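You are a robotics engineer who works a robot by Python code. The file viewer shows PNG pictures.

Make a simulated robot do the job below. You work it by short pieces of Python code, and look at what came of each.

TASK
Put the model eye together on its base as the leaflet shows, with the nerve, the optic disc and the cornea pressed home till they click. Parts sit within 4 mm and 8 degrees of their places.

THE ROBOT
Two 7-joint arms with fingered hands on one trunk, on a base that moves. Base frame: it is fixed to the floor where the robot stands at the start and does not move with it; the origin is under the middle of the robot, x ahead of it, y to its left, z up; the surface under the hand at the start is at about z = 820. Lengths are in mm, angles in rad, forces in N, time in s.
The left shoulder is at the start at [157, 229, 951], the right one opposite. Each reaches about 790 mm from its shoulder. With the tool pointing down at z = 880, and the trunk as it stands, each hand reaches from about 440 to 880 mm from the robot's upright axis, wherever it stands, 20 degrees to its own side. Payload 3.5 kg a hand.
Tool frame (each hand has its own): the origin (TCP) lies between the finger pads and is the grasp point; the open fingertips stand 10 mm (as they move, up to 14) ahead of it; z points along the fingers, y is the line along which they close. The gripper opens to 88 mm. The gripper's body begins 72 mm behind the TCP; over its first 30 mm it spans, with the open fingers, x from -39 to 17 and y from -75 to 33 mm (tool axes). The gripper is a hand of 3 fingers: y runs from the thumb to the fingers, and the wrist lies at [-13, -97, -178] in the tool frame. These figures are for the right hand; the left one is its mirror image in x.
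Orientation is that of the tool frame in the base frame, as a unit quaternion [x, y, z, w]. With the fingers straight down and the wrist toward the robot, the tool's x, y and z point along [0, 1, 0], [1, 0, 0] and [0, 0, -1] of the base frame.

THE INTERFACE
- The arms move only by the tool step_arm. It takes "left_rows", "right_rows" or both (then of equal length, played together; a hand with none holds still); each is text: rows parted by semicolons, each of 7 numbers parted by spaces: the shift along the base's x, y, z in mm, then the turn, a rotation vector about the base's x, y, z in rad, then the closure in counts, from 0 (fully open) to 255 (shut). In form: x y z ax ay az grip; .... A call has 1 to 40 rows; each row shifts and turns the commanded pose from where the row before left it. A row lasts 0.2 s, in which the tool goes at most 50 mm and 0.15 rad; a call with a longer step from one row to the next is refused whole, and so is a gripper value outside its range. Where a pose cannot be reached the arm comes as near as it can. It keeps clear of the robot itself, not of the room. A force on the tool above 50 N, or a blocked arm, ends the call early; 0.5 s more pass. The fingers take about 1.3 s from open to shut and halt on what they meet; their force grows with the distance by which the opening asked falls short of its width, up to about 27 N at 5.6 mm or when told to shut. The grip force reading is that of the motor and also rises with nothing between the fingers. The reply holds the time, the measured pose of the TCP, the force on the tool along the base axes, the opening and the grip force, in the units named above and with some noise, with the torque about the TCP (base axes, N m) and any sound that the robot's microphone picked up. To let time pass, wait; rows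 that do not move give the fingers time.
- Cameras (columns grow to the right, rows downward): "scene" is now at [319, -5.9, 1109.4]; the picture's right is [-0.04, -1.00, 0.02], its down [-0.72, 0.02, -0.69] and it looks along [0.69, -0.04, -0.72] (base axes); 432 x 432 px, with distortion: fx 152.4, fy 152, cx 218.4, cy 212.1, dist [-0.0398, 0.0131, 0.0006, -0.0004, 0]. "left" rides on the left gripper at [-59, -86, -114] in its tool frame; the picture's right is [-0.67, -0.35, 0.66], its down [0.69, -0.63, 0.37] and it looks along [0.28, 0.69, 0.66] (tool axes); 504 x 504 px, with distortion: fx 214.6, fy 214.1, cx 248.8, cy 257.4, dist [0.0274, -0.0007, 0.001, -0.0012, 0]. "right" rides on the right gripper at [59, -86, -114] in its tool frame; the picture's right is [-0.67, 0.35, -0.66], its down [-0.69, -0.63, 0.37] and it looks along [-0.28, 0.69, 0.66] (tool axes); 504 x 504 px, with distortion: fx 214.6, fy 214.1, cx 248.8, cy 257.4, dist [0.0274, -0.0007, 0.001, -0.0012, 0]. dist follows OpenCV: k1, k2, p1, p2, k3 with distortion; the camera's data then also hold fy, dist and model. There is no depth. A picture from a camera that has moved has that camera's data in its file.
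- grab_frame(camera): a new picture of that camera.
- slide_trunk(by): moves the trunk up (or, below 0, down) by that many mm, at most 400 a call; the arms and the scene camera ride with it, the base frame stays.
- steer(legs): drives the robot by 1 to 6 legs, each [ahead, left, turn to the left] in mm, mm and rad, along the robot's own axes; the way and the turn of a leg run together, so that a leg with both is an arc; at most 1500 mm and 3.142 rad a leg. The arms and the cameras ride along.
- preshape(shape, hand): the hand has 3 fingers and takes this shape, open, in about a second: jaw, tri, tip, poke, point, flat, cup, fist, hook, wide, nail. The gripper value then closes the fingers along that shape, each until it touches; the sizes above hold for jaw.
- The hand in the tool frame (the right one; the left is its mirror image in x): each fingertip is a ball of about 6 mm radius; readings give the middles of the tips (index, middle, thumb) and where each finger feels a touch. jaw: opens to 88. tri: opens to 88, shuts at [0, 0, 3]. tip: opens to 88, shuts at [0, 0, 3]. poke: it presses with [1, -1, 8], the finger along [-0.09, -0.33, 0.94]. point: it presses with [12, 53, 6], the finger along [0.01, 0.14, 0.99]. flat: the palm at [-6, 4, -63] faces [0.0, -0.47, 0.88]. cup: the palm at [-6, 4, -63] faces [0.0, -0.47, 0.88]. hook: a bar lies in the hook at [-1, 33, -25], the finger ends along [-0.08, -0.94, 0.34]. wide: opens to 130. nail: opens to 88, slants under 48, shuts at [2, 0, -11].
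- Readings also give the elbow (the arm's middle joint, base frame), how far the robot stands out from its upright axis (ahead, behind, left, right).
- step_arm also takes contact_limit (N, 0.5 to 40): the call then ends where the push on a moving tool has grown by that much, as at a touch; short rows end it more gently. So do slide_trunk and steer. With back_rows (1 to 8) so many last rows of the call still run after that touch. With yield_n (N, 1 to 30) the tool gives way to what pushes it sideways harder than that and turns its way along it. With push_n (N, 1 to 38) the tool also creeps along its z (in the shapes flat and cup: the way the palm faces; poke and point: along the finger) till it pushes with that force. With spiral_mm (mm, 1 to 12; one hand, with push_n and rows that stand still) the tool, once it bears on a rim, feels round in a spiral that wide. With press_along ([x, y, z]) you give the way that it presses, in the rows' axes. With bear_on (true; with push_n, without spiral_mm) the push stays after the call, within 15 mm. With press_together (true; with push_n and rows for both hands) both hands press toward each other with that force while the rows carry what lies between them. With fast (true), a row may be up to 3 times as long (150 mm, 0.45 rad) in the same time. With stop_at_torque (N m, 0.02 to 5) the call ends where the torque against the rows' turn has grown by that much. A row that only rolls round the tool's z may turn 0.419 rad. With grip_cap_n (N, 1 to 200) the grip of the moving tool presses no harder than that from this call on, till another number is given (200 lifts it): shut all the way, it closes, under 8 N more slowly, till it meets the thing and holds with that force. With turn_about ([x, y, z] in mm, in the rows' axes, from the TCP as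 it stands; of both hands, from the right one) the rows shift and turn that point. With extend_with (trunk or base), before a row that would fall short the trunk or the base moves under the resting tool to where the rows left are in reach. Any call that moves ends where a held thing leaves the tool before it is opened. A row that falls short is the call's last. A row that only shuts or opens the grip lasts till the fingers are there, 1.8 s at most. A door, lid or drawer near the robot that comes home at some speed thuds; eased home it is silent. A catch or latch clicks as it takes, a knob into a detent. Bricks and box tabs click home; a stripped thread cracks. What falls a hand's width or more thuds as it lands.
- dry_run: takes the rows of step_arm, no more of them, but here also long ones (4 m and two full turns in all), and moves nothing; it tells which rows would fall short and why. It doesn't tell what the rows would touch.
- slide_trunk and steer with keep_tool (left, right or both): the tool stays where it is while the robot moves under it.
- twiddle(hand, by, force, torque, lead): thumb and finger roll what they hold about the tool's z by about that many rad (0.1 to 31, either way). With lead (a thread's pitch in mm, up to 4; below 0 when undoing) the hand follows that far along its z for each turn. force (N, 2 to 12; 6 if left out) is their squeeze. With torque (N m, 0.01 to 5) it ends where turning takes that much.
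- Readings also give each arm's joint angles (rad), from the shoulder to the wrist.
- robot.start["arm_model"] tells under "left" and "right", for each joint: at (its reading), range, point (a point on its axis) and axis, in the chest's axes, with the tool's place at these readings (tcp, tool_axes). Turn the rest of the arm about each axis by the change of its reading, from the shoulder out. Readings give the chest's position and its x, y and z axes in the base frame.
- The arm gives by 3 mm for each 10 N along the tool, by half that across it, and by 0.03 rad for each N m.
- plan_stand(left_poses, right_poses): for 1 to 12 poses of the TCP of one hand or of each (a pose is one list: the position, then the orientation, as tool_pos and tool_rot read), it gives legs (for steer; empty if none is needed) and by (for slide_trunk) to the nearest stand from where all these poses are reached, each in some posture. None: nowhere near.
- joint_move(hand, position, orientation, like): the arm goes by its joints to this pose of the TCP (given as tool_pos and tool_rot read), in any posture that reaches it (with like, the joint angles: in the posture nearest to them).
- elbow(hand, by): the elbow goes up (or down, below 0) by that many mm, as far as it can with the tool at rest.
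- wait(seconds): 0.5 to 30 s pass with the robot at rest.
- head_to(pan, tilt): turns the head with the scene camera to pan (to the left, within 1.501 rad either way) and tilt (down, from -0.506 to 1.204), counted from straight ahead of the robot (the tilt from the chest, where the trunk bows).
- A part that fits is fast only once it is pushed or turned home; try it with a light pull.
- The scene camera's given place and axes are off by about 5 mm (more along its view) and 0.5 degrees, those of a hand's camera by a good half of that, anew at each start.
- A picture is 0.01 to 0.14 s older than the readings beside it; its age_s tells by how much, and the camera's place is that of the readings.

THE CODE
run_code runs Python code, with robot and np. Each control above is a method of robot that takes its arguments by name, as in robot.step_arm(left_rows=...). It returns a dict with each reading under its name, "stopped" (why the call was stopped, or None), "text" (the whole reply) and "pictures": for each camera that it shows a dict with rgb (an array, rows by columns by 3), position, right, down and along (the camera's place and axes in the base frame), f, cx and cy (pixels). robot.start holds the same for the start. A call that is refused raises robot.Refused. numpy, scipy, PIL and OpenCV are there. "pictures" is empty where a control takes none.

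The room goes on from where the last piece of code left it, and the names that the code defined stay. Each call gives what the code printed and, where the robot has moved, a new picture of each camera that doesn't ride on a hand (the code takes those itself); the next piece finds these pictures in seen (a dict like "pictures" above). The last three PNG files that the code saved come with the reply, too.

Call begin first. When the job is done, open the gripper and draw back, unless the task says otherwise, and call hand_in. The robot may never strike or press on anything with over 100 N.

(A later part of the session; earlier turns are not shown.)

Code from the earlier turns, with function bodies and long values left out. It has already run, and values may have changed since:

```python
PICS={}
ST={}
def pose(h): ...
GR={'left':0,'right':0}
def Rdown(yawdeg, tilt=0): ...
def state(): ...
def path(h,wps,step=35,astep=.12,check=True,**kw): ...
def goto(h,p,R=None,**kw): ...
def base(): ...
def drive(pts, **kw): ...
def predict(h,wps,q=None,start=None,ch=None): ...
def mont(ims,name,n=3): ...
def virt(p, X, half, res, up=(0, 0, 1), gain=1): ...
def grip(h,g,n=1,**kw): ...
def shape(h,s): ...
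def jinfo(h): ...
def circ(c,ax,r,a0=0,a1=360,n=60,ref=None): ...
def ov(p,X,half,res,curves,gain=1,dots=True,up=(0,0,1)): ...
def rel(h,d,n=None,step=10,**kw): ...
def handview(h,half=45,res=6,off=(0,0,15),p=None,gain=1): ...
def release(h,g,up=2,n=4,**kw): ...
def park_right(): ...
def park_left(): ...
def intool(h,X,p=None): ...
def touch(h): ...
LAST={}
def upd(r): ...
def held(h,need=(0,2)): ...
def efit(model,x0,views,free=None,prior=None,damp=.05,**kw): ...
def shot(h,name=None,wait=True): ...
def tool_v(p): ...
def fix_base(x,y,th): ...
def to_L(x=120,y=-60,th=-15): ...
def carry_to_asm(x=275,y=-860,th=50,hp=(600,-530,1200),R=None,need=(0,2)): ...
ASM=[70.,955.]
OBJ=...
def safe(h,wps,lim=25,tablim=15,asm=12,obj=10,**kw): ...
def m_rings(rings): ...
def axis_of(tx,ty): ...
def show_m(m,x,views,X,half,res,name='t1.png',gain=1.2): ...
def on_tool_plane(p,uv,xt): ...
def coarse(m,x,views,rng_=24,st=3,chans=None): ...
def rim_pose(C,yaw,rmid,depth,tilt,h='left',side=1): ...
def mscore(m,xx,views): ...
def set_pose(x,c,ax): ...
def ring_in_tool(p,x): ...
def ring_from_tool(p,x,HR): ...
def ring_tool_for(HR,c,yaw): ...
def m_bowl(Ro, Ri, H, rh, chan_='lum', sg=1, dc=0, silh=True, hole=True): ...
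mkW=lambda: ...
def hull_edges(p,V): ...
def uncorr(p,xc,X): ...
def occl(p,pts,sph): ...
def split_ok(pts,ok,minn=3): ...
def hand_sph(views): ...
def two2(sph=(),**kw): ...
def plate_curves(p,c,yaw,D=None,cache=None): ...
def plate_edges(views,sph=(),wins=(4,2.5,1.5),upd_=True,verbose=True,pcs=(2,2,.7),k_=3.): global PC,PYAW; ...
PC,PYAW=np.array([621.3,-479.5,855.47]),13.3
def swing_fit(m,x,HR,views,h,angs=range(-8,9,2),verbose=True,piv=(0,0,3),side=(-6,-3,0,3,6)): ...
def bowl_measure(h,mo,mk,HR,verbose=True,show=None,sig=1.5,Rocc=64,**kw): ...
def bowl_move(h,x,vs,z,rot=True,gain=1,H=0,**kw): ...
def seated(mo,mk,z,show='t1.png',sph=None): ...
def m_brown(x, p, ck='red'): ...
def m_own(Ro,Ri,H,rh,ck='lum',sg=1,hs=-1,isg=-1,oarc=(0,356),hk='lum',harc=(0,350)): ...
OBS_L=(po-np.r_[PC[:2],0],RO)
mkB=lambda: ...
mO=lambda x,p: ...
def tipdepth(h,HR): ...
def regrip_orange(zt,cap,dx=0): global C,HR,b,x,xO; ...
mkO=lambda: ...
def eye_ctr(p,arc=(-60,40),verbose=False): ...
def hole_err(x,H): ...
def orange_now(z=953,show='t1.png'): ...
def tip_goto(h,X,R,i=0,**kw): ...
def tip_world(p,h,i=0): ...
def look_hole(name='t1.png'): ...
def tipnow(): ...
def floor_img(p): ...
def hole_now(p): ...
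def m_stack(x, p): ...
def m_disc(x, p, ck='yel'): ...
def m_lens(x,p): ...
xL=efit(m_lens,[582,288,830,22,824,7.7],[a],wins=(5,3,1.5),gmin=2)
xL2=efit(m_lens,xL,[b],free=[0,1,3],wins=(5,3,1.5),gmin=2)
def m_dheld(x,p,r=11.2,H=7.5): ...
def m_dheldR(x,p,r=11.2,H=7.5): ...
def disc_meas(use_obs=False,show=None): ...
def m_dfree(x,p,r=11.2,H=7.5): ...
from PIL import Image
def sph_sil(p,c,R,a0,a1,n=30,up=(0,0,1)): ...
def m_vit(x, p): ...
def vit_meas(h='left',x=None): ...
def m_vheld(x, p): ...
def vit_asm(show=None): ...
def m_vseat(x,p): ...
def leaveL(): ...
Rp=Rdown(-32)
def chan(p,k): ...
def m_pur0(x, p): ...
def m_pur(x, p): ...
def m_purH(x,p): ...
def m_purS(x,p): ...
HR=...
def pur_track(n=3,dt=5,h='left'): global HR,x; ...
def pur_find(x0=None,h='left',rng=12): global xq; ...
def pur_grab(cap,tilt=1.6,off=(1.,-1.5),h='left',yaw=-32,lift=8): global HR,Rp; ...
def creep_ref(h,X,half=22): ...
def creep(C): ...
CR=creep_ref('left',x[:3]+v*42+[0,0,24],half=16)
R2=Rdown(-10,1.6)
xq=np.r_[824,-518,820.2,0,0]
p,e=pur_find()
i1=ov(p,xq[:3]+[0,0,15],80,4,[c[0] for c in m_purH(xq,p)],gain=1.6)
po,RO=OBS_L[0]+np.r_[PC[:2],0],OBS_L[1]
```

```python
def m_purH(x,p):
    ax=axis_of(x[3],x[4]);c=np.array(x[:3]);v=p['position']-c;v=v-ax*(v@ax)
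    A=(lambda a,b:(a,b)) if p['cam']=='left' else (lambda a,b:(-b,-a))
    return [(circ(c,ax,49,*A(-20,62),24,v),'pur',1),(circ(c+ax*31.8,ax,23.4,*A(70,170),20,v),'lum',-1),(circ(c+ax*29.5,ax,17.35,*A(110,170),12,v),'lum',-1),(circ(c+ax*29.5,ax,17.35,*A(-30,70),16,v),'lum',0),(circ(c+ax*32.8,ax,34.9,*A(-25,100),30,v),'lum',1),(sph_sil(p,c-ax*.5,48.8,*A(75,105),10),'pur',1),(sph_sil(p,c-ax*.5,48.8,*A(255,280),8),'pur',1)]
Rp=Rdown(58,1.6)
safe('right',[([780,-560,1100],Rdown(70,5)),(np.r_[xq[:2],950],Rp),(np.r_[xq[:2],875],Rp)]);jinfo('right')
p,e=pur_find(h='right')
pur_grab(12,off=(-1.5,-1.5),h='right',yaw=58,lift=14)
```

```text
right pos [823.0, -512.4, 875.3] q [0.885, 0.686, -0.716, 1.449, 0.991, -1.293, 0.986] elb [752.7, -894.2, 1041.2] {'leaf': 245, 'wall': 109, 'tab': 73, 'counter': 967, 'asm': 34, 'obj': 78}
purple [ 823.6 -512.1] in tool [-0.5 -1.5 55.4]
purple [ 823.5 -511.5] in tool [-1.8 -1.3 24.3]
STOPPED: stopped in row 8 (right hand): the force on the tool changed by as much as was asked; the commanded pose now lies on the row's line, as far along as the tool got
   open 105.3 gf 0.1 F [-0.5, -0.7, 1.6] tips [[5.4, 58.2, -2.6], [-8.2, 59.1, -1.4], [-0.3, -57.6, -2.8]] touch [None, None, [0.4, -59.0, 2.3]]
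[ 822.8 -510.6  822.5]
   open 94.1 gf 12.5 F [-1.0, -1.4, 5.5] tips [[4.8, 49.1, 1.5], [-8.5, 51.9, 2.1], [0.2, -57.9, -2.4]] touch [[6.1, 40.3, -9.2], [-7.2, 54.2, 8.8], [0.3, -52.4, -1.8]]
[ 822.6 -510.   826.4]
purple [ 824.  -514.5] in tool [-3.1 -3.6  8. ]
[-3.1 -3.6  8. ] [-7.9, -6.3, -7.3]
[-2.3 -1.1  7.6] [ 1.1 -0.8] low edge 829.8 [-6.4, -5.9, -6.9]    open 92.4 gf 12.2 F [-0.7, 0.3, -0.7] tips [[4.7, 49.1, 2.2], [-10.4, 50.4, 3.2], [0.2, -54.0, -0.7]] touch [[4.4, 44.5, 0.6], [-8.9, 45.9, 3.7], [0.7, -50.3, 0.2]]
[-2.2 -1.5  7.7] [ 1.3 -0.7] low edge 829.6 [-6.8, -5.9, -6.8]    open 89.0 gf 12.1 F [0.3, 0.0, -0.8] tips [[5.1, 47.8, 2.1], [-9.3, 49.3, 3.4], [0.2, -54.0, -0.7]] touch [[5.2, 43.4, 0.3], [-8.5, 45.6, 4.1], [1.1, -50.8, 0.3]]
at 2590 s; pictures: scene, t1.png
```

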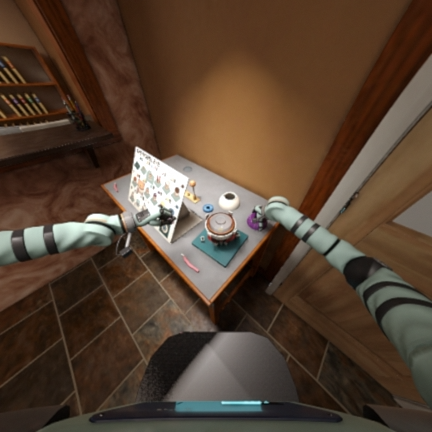

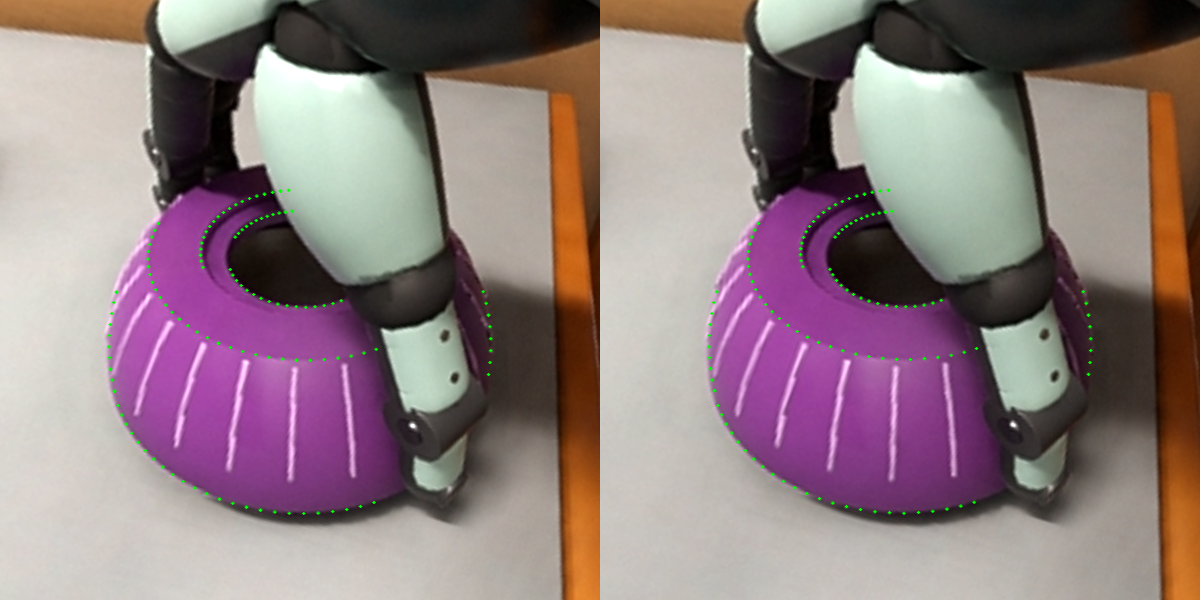

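```python
p_,R_=ring_tool_for(HR,np.r_[PC[:2],990],58)
safe('right',[(np.r_[pose('right')[0][:2],p_[2]+5],R_),(p_,R_)],step=18,tablim=5,asm=5)
def pur_asm(show=None):
    global HR
    c0=ring_from_tool(pose('right'),np.zeros(5),HR)[:3];vs=two2([(c0,52),(np.r_[PC[:2],939],63)],verbose=False);p=vs[1]
    x0=ring_from_tool(tool_v(p),np.zeros(5),HR);x1=efit(m_purH,x0,[p],wins=(5,3,2,1.5),gmin=1.5,verbose=False,prior=lambda x:(x-x0)*[.2,.2,.3,.2,.2]);HR=ring_in_tool(p,x1)
    x2=efit(lambda x,q:(m_purH if q['cam']=='right' else m_purS)(x,q),x1,vs,wins=(4,2,1.5),gmin=2,verbose=False)
    print('own',(x1[:3]-np.r_[PC[:2],0]).round(1),x1[3:].round(1),'both',(x2[:3]-np.r_[PC[:2],0]).round(1),x2[3:].round(1),'in tool',HR[0].round(1),'eye',(eye_ctr(p,arc=(-60,10))-PC[:2]).round(1),(eye_ctr(vs[0],arc=(-60,60))-PC[:2]).round(1));touch('right')
    lip=circ(np.r_[PC[:2],947.6],[0,0,1],54.5)
    if show: mont([ov(p,x2[:3],80,4,[c[0] for c in m_purH(x2,p)]+[lip],gain=1.3),ov(vs[0],x2[:3],80,4,[c[0] for c in m_purS(x2,vs[0])]+[lip],gain=1.5)],show,2)
    return x2,vs
x,vs=pur_asm('t1.png')
```

```text
Traceback (most recent call last):
  File "code35", line 28, in efit
    for pts,k,sg in model(x,p):
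                    ~~~~~^^^^^
  File "code219", line 5, in m
    C=plate_curves(p,x[:2],x[2],PD,caches[id(p)]);k=idx[id(p)];xc=x[3+6*k:9+6*k]*sc
  File "code218", line 6, in plate_curves
    f=3.;V=verts((0,0),D['L']-f,D['L']-f,0,823,839.5-f)
           ~~~~~^^^^^^^^^^^^^^^^^^^^^^^^^^^^^^^^^^^^^^^
  File "code218", line 5, in verts
    V=np.array([[sx*hx,sy*hy,z] for z in (z0,z1) for sx,sy in ((1,1),(-1,1),(-1,-1),(1,-1))],float);V[:,:2]=V[:,:2]@R2(ang).T+ctr;return V@Rz.T+c3
                                                                                                                    ~~^^^^^
TypeError: 'scipy.spatial.transform._rotation.Rotation' object is not callable
at 2596 s; pictures: scene
```

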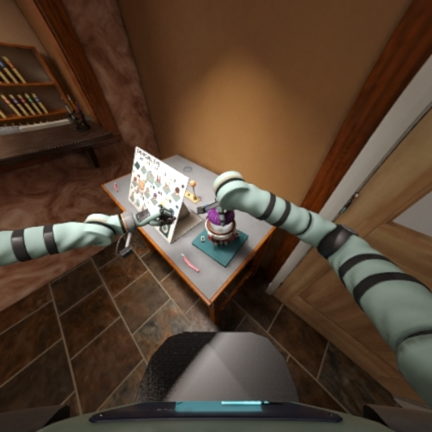

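```python
import linecache
found=None
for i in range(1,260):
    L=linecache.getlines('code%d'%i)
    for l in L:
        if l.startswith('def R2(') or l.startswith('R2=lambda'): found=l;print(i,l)
exec(found)
x,vs=pur_asm('t1.png')
```

```text
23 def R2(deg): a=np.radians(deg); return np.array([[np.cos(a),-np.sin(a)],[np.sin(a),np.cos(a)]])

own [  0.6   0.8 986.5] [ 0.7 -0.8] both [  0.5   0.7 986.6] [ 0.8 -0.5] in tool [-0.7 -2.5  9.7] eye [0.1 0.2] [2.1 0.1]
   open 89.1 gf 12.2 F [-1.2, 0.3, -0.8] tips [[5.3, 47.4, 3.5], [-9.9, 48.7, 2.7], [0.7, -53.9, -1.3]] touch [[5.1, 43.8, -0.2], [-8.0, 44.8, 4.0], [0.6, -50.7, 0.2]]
at 2596 s; pictures: scene, t1.png
```

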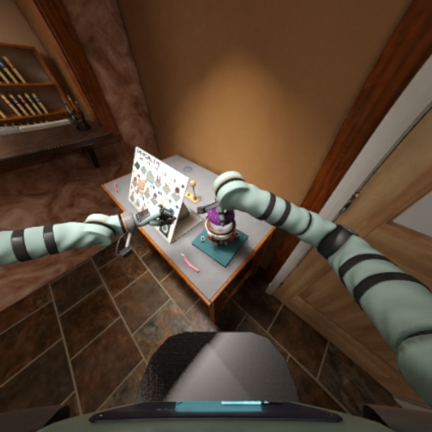

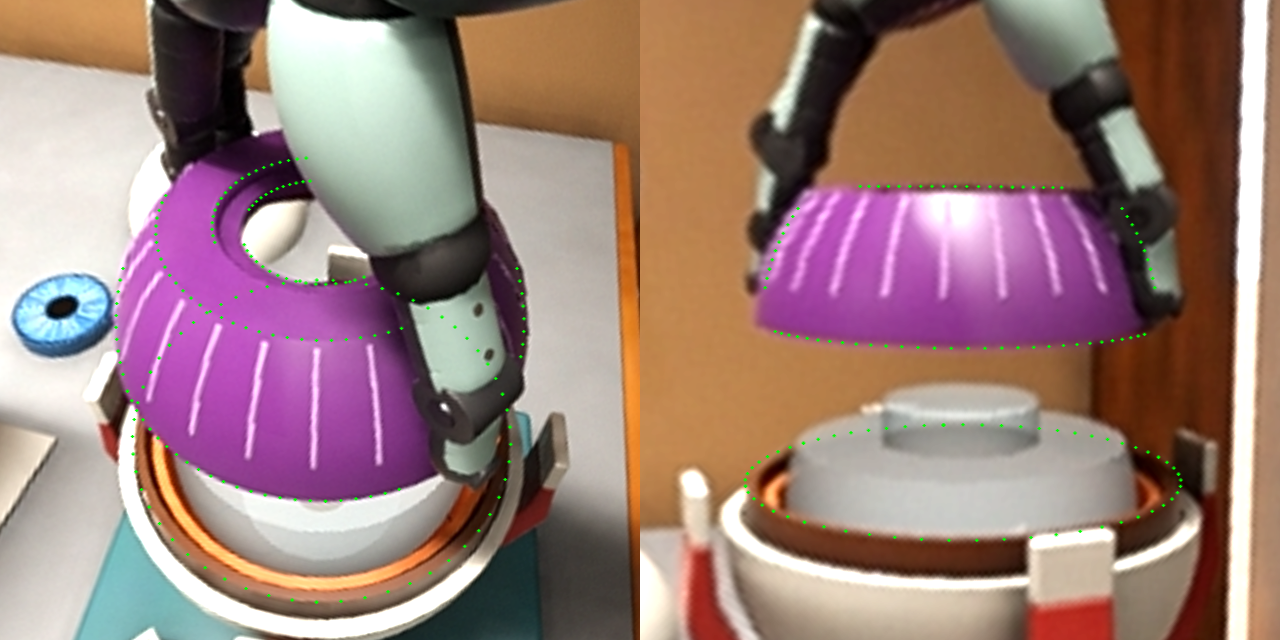

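```python
r=bowl_move('right',x,vs,954,step=4,gain=.8,rot=False);x,vs=pur_asm()
if np.abs(x[:2]-PC[:2]).max()>1.5:
    r=bowl_move('right',x,vs,952,step=2,gain=.6,rot=False);x,vs=pur_asm()
r=rel('right',np.r_[(PC[:2]-x[:2])*.5,-14],step=1.5,contact_limit=2);x,vs=pur_asm('t1.png')
```

```text
own [ -0.4  -1.4 954.9] [ 0.6 -0.2] both [ -0.7  -1.  953.9] [ 2.4 -0.3] in tool [-1.3 -3.5  9.7] eye [0.4 0. ] [ 2.2 -0.1]
   open 89.5 gf 12.2 F [0.1, -0.3, -0.1] tips [[5.6, 48.7, 3.4], [-8.2, 49.3, 3.2], [-0.1, -54.1, -0.8]] touch [[5.7, 42.8, -0.5], [-8.2, 44.9, 3.8], [-1.0, -52.1, 0.4]]
STOPPED: stopped in row 10 (right hand): the force on the tool changed by as much as was asked; the commanded pose now lies on the row's line, as far along as the tool got
own [ -0.2  -1.3 944.1] [ 0.6 -1.4] both [ -1.7  -2.  944.2] [4.5 1. ] in tool [-0.6 -3.8 12.8] eye [ 0.1 -0.4] [2.3 0.2]
   open 89.7 gf 12.1 F [0.0, 0.0, 1.1] tips [[5.4, 48.1, 3.1], [-8.2, 49.3, 3.2], [-0.2, -54.6, -0.8]] touch [[5.5, 43.7, 0.1], [-8.2, 46.2, 5.6], [0.0, -49.9, 0.1]]
at 2602 s; pictures: scene, t1.png
```

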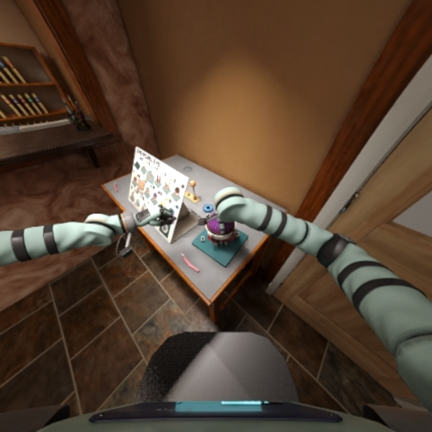

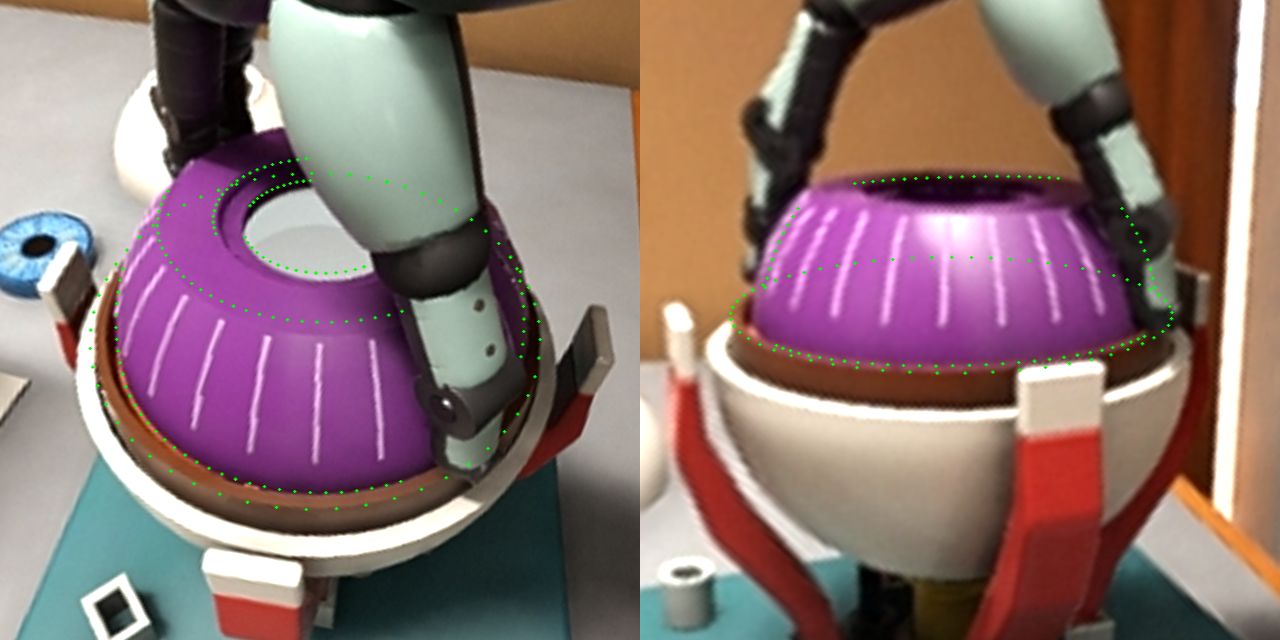

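```python
GR['right']=75;release('right',38,up=3,n=6);state();touch('right')
rel('right',[0,0,50],step=5,contact_limit=3);touch('right')
vs=two2([(np.r_[PC[:2],939],63)],verbose=False)
def m_purT(x,p):
    ax=axis_of(x[3],x[4]);c=np.array(x[:3]);v=p['position']-c;el=v[2]/np.linalg.norm(v);v=v-ax*(v@ax)
    if p['cam']==TOPCAM: return [(circ(c+ax*31.8,ax,23.4,70,290,30,v),'lum',-1),(circ(c+ax*29.5,ax,17.35,-70,70,16,v),'pur',-1),(circ(c+ax*32.8,ax,34.9,-100,100,30,v),'lum',1),(sph_sil(p,c-ax*.5,48.8,90,120,10),'pur',1),(sph_sil(p,c-ax*.5,48.8,240,270,8),'pur',1)]
    return m_purS(x,p)[1:]
TOPCAM='right'
x=efit(m_purT,np.r_[PC[:2],943,0,0],vs,wins=(4,2,1.5),gmin=1.5);print((x[:3]-np.r_[PC[:2],0]).round(1),x[3:],eye_ctr(vs[1])-PC[:2])
mont([ov(p,np.r_[PC[:2],955],70,4.5,[c[0] for c in m_purT(x,p)],gain=1.3) for p in vs],'t1.png',2)
```

```text
open 105.5 gf 0.1 F [0.1, 0.5, 0.3] tips [[4.9, 60.5, -3.0], [-10.2, 62.0, -3.4], [-0.5, -61.5, -4.8]] touch None
   open 105.5 gf 0.0 F [0.7, 0.1, 0.4] tips [[4.9, 60.5, -3.0], [-10.2, 62.0, -3.4], [-0.5, -61.5, -4.8]] touch None
fit [ 620.09 -479.31  943.56    2.61   -1.47] n 126 med 0.32 sd [0.34 0.16 0.21 0.38 0.27]
[ -3.3  -1.7 943.6] [ 2.607 -1.473] [0.048 0.031]
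at 2618 s; pictures: scene, t1.png
```

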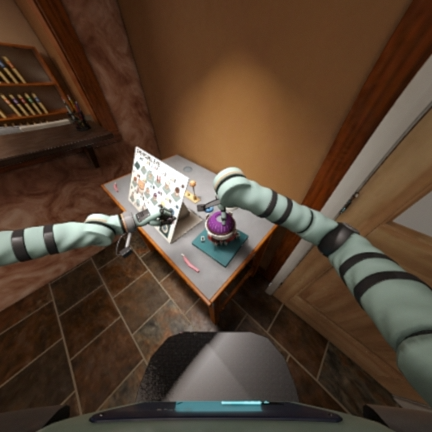

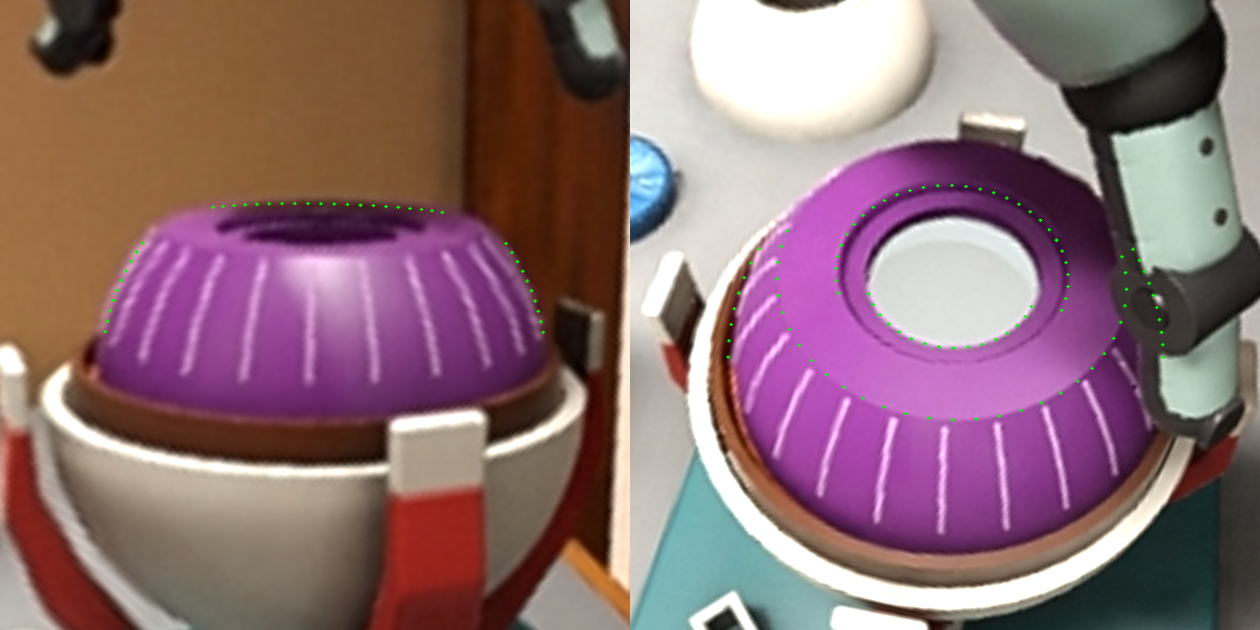

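```python
shape('right','fist');V3=[];ASM[1]=978.
for yw,dx in ((20,[0,0]),(75,[0,0]),(125,[0,0])):
    safe('right',[(np.r_[PC[:2]+dx,1012],Rdown(yw))],asm=5);vs=two2([(np.r_[PC[:2],939],63)],verbose=False);V3.append(vs[1]);print(eye_ctr(vs[1],arc=(-60,60))-PC[:2])
def m_purT2(x,p):
    ax=axis_of(x[3],x[4]);c=np.array(x[:3]);v=p['position']-c;v=v-ax*(v@ax)
    return [(circ(c+ax*x[5],ax,x[6],70,290,30,v),'lum',-1),(circ(c+ax*x[7],ax,x[8],-70,70,16,v),'pur',-1),(circ(c+ax*33,ax,x[9],-100,100,30,v),'lum',1),(sph_sil(p,c-ax*.5,x[10],75,120,14),'pur',1),(sph_sil(p,c-ax*.5,x[10],240,285,14),'pur',1)]
x=efit(m_purT2,np.r_[PC[:2]-1,943,0,0,31.8,23.4,29.5,17.35,34.9,48.8],V3,wins=(4,2,1.5),gmin=1.5);print((x[:3]-np.r_[PC[:2],0]).round(1),x[3:].round(1),'top centre',(x[:3]+axis_of(*x[3:5])*33-np.r_[PC[:2],0]).round(1))
mont([ov(p,np.r_[PC[:2],955],70,4.5,[c[0] for c in m_purT2(x,p)],gain=1.3) for p in V3],'t1.png',3)
```

```text
[-0.346 -0.402]
[-0.12 -0.11]
[-0.192  0.325]
fit [ 623.13 -479.59  941.75    0.45   -0.25   32.33   23.35   29.87   18.05   35.08   49.97] n 306 med 0.32 sd [0.12 0.1  0.27 0.23 0.2  0.36 0.11 0.68 0.23 0.08 0.1 ]
[ -0.7  -1.9 941.7] [ 0.4 -0.3 32.3 23.3 29.9 18.1 35.1 50. ] top centre [ -0.4  -2.  974.7]
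at 2627 s; pictures: scene, t1.png
```

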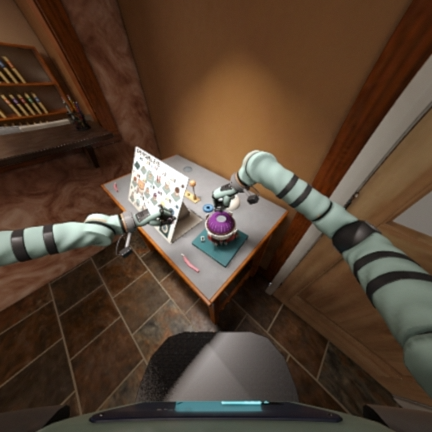

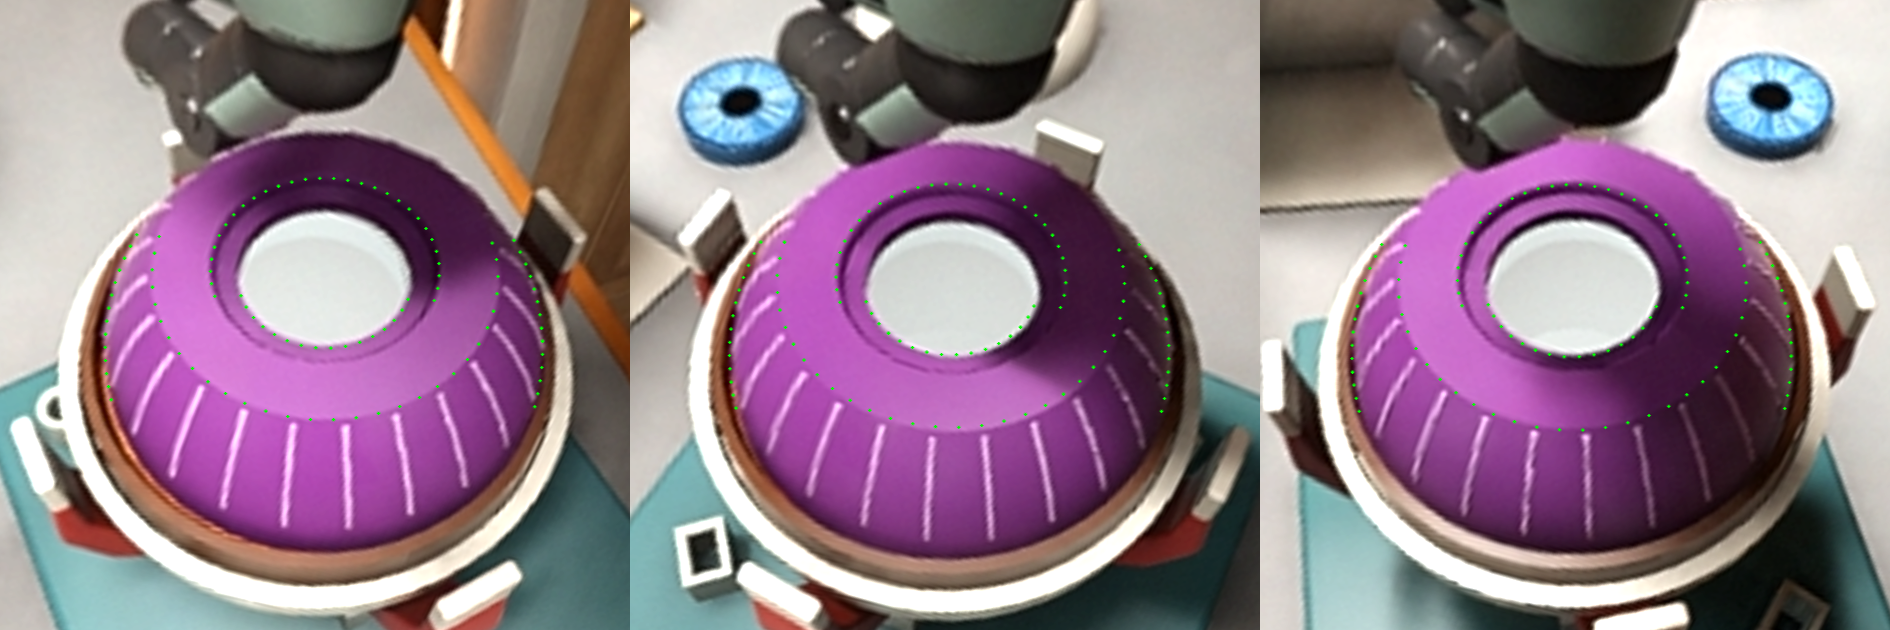

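```python
PT=x.copy()
def pur_off(show=None):
    vs=two2([(np.r_[PC[:2],939],63)],verbose=False);x0=PT.copy();x0[3:5]=0
    xx=efit(lambda x,p:m_purT2(x,p)[:3],x0,[vs[1]],free=[0,1],wins=(4,2,1.5),gmin=1.5,verbose=False);ec=eye_ctr(vs[1],arc=(-60,60))
    tw=tip_world(vs[1],'right')-np.r_[PC[:2],0];t=LAST.get('right_touch');print('purple',(xx[:2]-PC[:2]).round(1),'eye',(ec-PC[:2]).round(1),'tip r',np.hypot(*tw[:2]).round(1),'az',np.degrees(np.arctan2(tw[1],tw[0])).round(),'z',tw[2].round(1),t and t[0],ST['right_contact_force'])
    if show: mont([ov(vs[1],np.r_[PC[:2],955],75,4,[c[0] for c in m_purT2(xx,vs[1])[:3]],gain=1.3),virt(vs[0],np.r_[PC[:2],965],75,4,gain=1.4)[0]],show,2)
    return xx[:2]-PC[:2],tw
safe('right',[(np.r_[PC[:2]+[-10,-30],1030],Rdown(68,15))],asm=5);shape('right','poke');Rk=Rdown(68,18)
u=np.array([np.cos(np.radians(-112)),np.sin(np.radians(-112))])
tip_goto('right',np.r_[PC[:2]+u*61,995],Rk,step=10);tip_goto('right',np.r_[PC[:2]+u*61,960],Rk,step=4,contact_limit=2);jinfo('right')
o,tw=pur_off('t1.png')
```

```text
right pos [602.8, -535.8, 963.3] q [0.866, 0.627, -0.937, 2.225, 0.752, -1.789, 1.639] elb [739.9, -885.5, 1021.5] {'leaf': 154, 'wall': 144, 'tab': 144, 'counter': 926, 'asm': -8, 'obj': 221}
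purple [ 0.8 -0.5] eye [0.3 0.2] tip r 60.7 az -110.0 z 960.1 None [0.6, -0.1, 0.3]
at 2635 s; pictures: scene, t1.png
```

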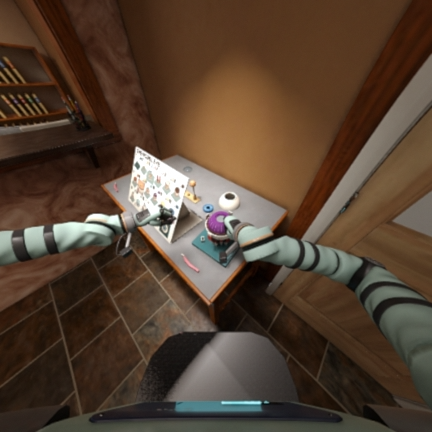

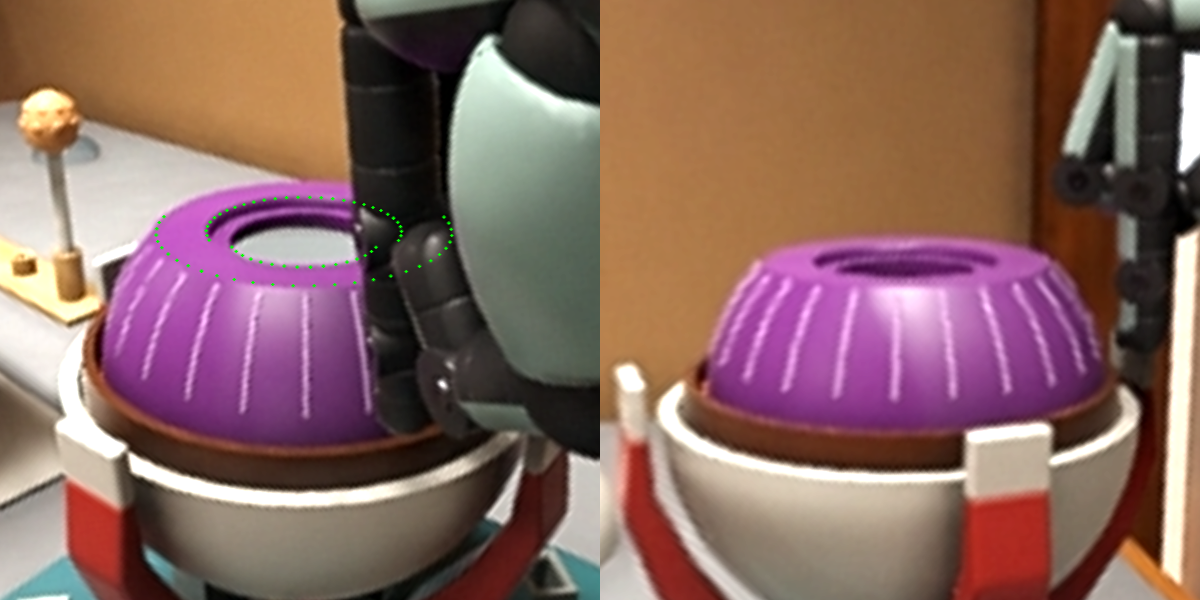

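```python
def pur_lat():
    vs=two2([(np.r_[PC[:2],939],63)],verbose=False);p=vs[0];v=(p['position']-np.r_[PC[:2],0])[:2];v/=np.linalg.norm(v);s=np.array([-v[1],v[0]])
    m1=lambda x,p:[(sph_sil(p,np.r_[PC[:2]+s*x[0],941.3],x[1],108,130,14),'pur',1),(sph_sil(p,np.r_[PC[:2]+s*x[0],941.3],x[1],230,252,14),'pur',1)]
    m2=lambda x,p:[(sph_sil(p,np.r_[PC[:2]+s*x[0],940],x[1],55,85,14),'lum',0),(sph_sil(p,np.r_[PC[:2]+s*x[0],940],x[1],275,305,14),'lum',0)]
    a_=efit(m1,[0,49],[p],wins=(4,2,1.5),gmin=2,verbose=False,damp=.01);b_=efit(m2,[0,60],[p],wins=(4,2,1.5),gmin=2,verbose=False,damp=.01)
    tw=tip_world(vs[1],'right')-np.r_[PC[:2],0];t=LAST.get('right_touch');print('side',s.round(2),'purple',a_.round(2),'white',b_.round(2),'tip r',np.hypot(*tw[:2]).round(1),t and t[0],ST['right_contact_force'])
    return a_[0],np.hypot(*tw[:2]),ov(p,np.r_[PC[:2],950],75,4,[c[0] for c in m1(a_,p)+m2(b_,p)],gain=1.4)
l0,rr,i0=pur_lat();rel('right',np.r_[-u*4.5,0],step=1.5,contact_limit=2)
for i in range(10):
    l,rr,i1=pur_lat()
    if l0-l>1.3 or rr<48: break
    rel('right',np.r_[-u*.8,0],step=.8,contact_limit=2)
rel('right',np.r_[u*6,0],step=2);l,rr,i2=pur_lat()
mont([i0,i2],'t1.png',2)
```

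```text
side [-0.11 -0.99] purple [ 1.95 50.22] white [-2.35 62.17] tip r 60.7 None [-0.2, 0.1, 0.7]
side [-0.11 -0.99] purple [ 1.9  50.11] white [-2.24 62.18] tip r 57.1 None [0.7, -0.6, -0.2]
side [-0.11 -0.99] purple [ 1.64 49.88] white [-2.28 62.18] tip r 56.1 None [0.4, 0.1, 0.3]
side [-0.11 -0.99] purple [ 1.57 49.85] white [-2.33 62.17] tip r 54.0 None [0.6, -0.4, 0.7]
side [-0.11 -0.99] purple [ 1.43 49.7 ] white [-2.33 62.16] tip r 54.2 None [0.6, -0.4, -0.4]
side [-0.11 -0.99] purple [ 0.94 49.59] white [-2.26 62.16] tip r 53.3 None [-1.5, -0.1, 0.0]
side [-0.11 -0.99] purple [-0.11 49.59] white [-2.37 62.17] tip r 52.1 None [0.2, -0.2, 1.3]
side [-0.11 -0.99] purple [ 0.63 50.15] white [-2.26 62.17] tip r 58.6 None [-1.1, -0.8, -0.8]
at 2644 s; pictures: scene, t1.png
```

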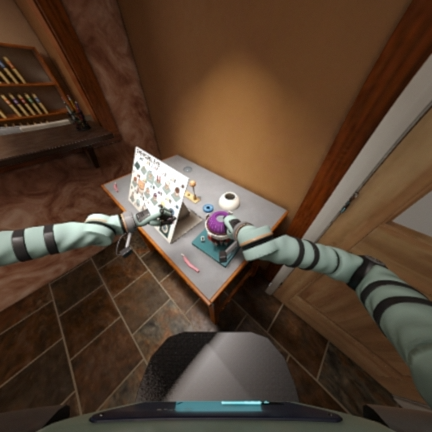

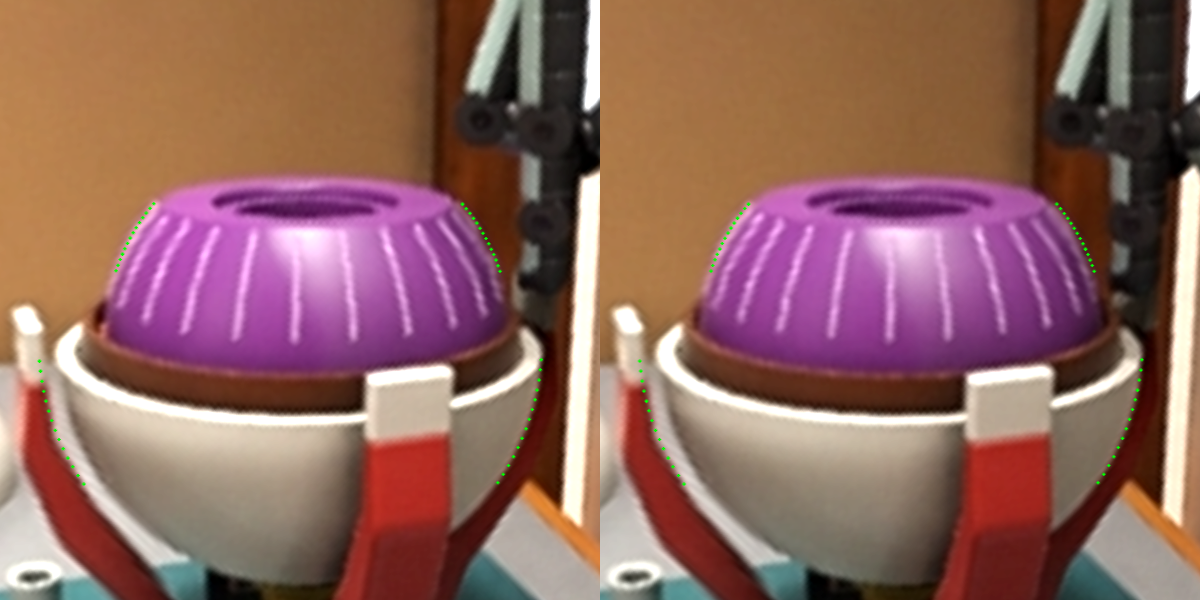

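```python
rel('right',np.r_[u*4,0],step=4);rel('right',[0,0,70],step=10)
def leaveR():
    safe('left',[(pose('left')[0]+[-40,-40,120],Rdown(5,25))]);park_left()
    p,R=pose('right');safe('right',[(np.r_[p[:2]+[20,-30],max(p[2]+30,1080)],R),([740,-640,1130],Rdown(90,15))],asm=0);shape('right','fist');park_right()
leaveR();to_L(60,-170,-10);upd(robot.head_to(pan=.7,tilt=.6));print(base())
for yw in (-25,-10,5,20):
    w,q=predict('left',[([540,180,1200],Rdown(yw,5)),([583,288,1050],Rdown(yw)),([583,288,816],Rdown(yw))]);print(yw,w,q.round(2))
print(xL,xL2)
```

```text
base [11.2, -192.1, -0.177] stopped None out [455.0, 257.0, 549.0, 567.0]
base [60.4, -172.4, -0.178] stopped None out [459.0, 254.0, 551.0, 566.0]
(array([  60.1, -172.5]), -0.178)
-25 {'leaf': 118, 'wall': 274, 'tab': 9, 'counter': 29, 'asm': 415, 'obj': 196, 'err': 0.001} [ 0.7   1.57 -1.33  1.37  2.68 -0.36 -0.96]
-10 {'leaf': 120, 'wall': 269, 'tab': 9, 'counter': 43, 'asm': 416, 'obj': 200, 'err': 0.001} [ 0.82  1.6  -1.5   1.5   1.78 -0.14  0.08]
5 {'leaf': 111, 'wall': 266, 'tab': 9, 'counter': 50, 'asm': 417, 'obj': 207, 'err': 0.001} [ 0.76  1.6  -1.41  1.59  0.85 -0.35  1.3 ]
20 {'leaf': 90, 'wall': 268, 'tab': 9, 'counter': 59, 'asm': 419, 'obj': 215, 'err': 0.0} [ 0.82  1.59 -1.45  1.65  0.77 -0.61  1.74]
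[587.623 294.076 823.313  22.711 828.236   7.685] [587.266 293.834 823.313  23.382 828.236   7.685]
at 2666 s; pictures: scene
```

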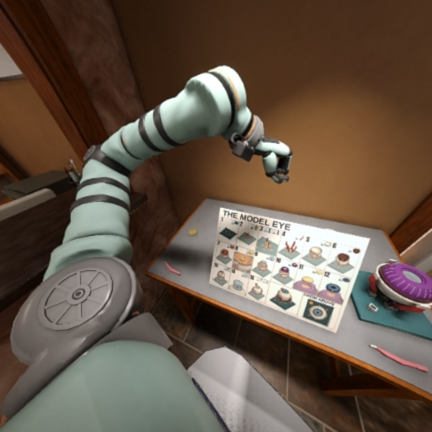

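```python
shape('left','nail');grip('left',95,n=3);state();print(ST['left_opening'],ST['left_fingertips']);Rp=Rdown(10)
safe('left',[([540,180,1200],Rdown(10,5)),([585,291,1050],Rp),([585,291,900],Rp)]);jinfo('left');a=shot('left')
safe('left',[([585,291,850],Rp)],step=12);jinfo('left');b=shot('left');PICS['le1'],PICS['le2']=a,b
def m_lens2(x,p):
    # cx,cy,ztop,r,zbot,rflat
    v=p['position']-np.r_[x[:2],0];v[2]=0;Z=[0,0,1]
    return [(circ(np.r_[x[:2],x[2]],Z,x[3],100,260,30,v),'yel',1),(circ(np.r_[x[:2],x[4]],Z,x[3],-65,65,24,v),'yel',1),(circ(np.r_[x[:2],x[2]],Z,x[3],-55,55,20,v),'lum',1),(circ(np.r_[x[:2],820.2],Z,x[5],0,350,24,v),'yel',-1)]
x0=np.array([586,291,829.5,22.3,824,7.7]);xs=[efit(m_lens2,x0,[p],wins=(5,3,1.5),gmin=2) for p in (a,b)]
mont([ov(p,[586,291,826],30,10,[c[0] for c in m_lens2(x,p)],gain=1.3) for p,x in zip((a,b),xs)],'t1.png',2)
```

```text
55.3 [[-0.1, 33.3, -6.1], [7.2, -2.8, -39.2], [0.9, -33.5, -7.1]]
left pos [585.5, 292.0, 900.2] q [0.836, 1.794, -1.333, 1.756, 1.152, -0.513, 1.192] elb [254.3, 331.8, 1248.0] {'leaf': 108, 'wall': 265, 'tab': 95, 'counter': 84, 'asm': 608, 'obj': 219}
left pos [587.6, 290.2, 848.7] q [0.853, 1.698, -1.45, 1.686, 0.918, -0.445, 1.386] elb [275.5, 325.4, 1220.4] {'leaf': 108, 'wall': 266, 'tab': 44, 'counter': 66, 'asm': 607, 'obj': 213}
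fit [587.22 293.06 831.19  21.51 825.56   7.71] n 104 med 0.1 sd [0.12 0.13 0.3  0.07 0.41 0.11]
fit [587.23 292.87 831.21  21.72 825.03   7.8 ] n 99 med 0.1 sd [0.1  0.1  0.19 0.07 0.25 0.08]
at 2677 s; pictures: scene, t1.png
```

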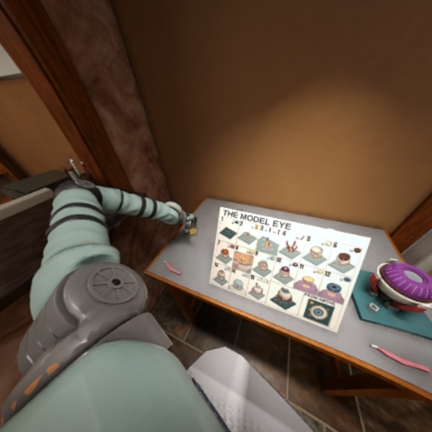

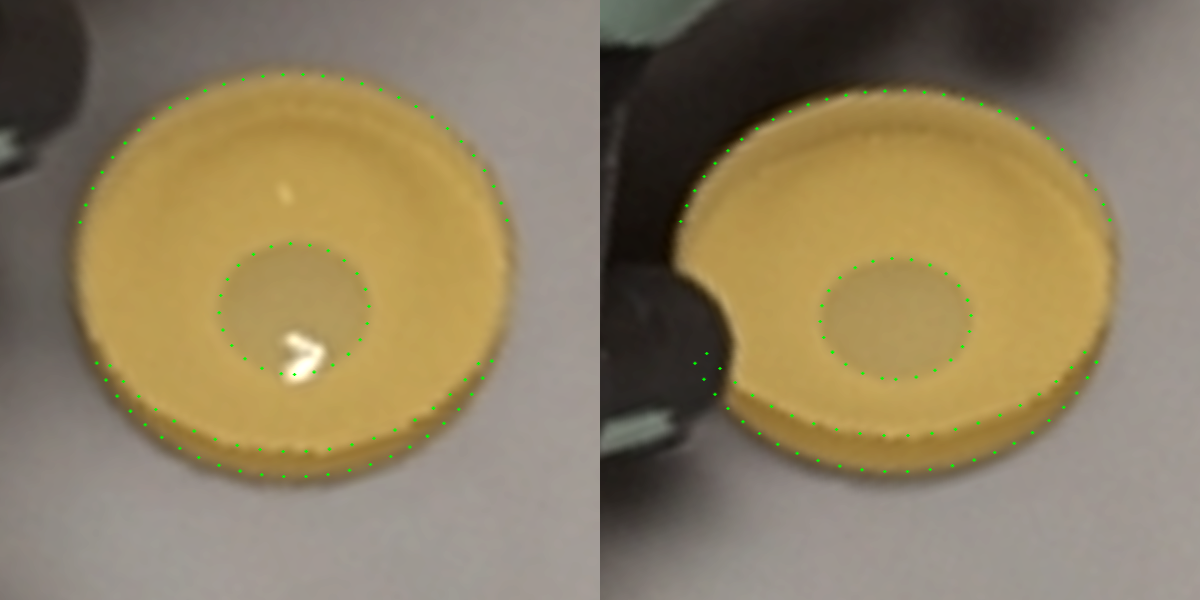

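```python
xL=xs[1].copy();off=np.array([-.5,-.5,0])
def lens_meas(h='left'):
    global xL
    p=shot(h);xL=efit(m_lens2,xL,[p],free=[0,1],wins=(4,2,1.5),gmin=2,verbose=False);e=intool(h,np.r_[xL[:2],828]);print('lens',xL[:2].round(1),'in tool',e.round(1));return e,p
goto('left',np.r_[xL[:2],834]-Rp.apply(off),Rp,step=4,check=False,contact_limit=2.5)
for i in range(4):
    e,p=lens_meas()
    if np.abs(e[:2]-off[:2]).max()<.8: break
    rel('left',Rp.apply(np.r_[(e[:2]-off[:2])*.6,0]),step=1.5)
r=rel('left',[0,0,823.5-pose('left')[0][2]],step=2,contact_limit=2);e,p=lens_meas();grip('left',110,n=2)
r=rel('left',[0,0,-12],step=1.2,contact_limit=2);state();touch('left');jinfo('left');e,p=lens_meas()
mont([ov(p,np.r_[xL[:2],828],40,8,[c[0] for c in m_lens2(xL,p)],gain=1.4)],'t1.png',1)
```

```text
lens [586.5 293.4] in tool [-2.1  1.6  7.8]
lens [587.1 292.9] in tool [-0.3  0.1  7.7]
lens [587.6 292.2] in tool [-1.8  0.7 -4.3]
STOPPED: stopped in row 8 (left hand): the force on the tool changed by as much as was asked; the commanded pose now lies on the row's line, as far along as the tool got
   open 49.5 gf 0.1 F [0.8, 0.0, 1.2] tips [[-0.2, 30.9, -10.0], [8.1, -2.9, -39.0], [0.1, -32.5, -9.8]] touch None
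left pos [586.2, 292.6, 817.9] q [0.782, 1.618, -1.426, 1.604, 0.815, -0.401, 1.436] elb [283.2, 325.1, 1197.0] {'leaf': 110, 'wall': 264, 'tab': 11, 'counter': 52, 'asm': 610, 'obj': 212}
lens [586.2 291.6] in tool [ -1.1  -0.3 -10.1]
at 2687 s; pictures: scene, t1.png
```

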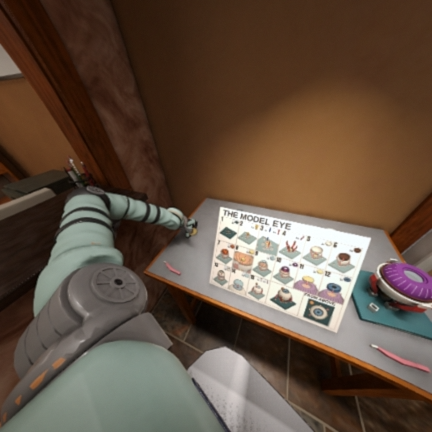

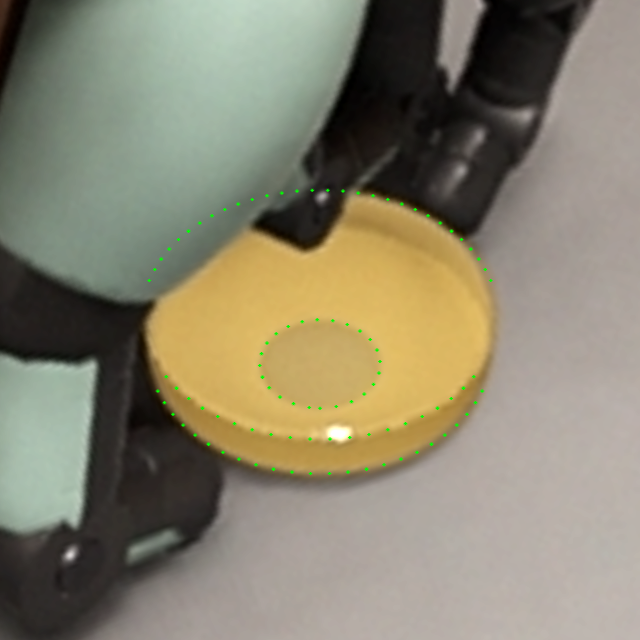

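```python
grip('left',255,n=4,grip_cap_n=5);state();touch('left');print(pose('left')[0]);i1=handview('left',38,8,off=(0,0,-10))
rel('left',[0,0,12],step=3);upd(robot.wait(seconds=1));touch('left');i2=handview('left',38,8,off=(0,0,-10))
p0=pose('left')[0]
for k in range(3):
    path('left',[(p0+[0,-35,2],Rp),(p0+[0,-35,25],Rp),(p0+[25,-10,2],Rp),(p0,Rp)],step=22);upd(robot.wait(seconds=3));touch('left')
mont([i1,i2,handview('left',38,8,off=(0,0,-10))],'t1.png',3)
```

```text
open 39.8 gf 5.2 F [-0.5, -0.3, 0.0] tips [[-1.5, 26.9, -11.4], [7.3, -3.1, -47.5], [0.1, -26.0, -11.7]] touch [[-0.3, 21.4, -10.5], None, [-1.3, -21.9, -12.7]]
[587.3 293.7 817.2]
   open 39.8 gf 5.0 F [-0.8, 0.7, -0.5] tips [[-1.5, 26.9, -11.4], [7.3, -3.1, -47.5], [0.1, -26.0, -11.7]] touch [[-0.6, 21.3, -11.2], None, [-1.4, -21.8, -11.1]]
   open 39.8 gf 4.7 F [0.0, 0.9, 0.2] tips [[-0.6, 25.4, -11.1], [8.2, -1.9, -48.4], [-1.0, -25.4, -11.4]] touch [[0.1, 22.1, -10.2], None, [-1.0, -22.5, -10.8]]
   open 39.8 gf 5.5 F [-0.3, -0.4, -0.9] tips [[-0.6, 25.4, -11.1], [8.2, -1.9, -48.4], [-1.1, -27.3, -11.5]] touch [[-0.9, 22.6, -11.2], None, [-0.6, -21.9, -11.1]]
   open 39.7 gf 5.1 F [0.7, 0.5, 0.6] tips [[-0.6, 25.4, -11.1], [8.2, -1.9, -48.4], [-0.4, -26.8, -11.3]] touch [[-0.4, 22.0, -11.0], None, [-1.7, -21.8, -10.8]]
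at 2708 s; pictures: scene, t1.png
```

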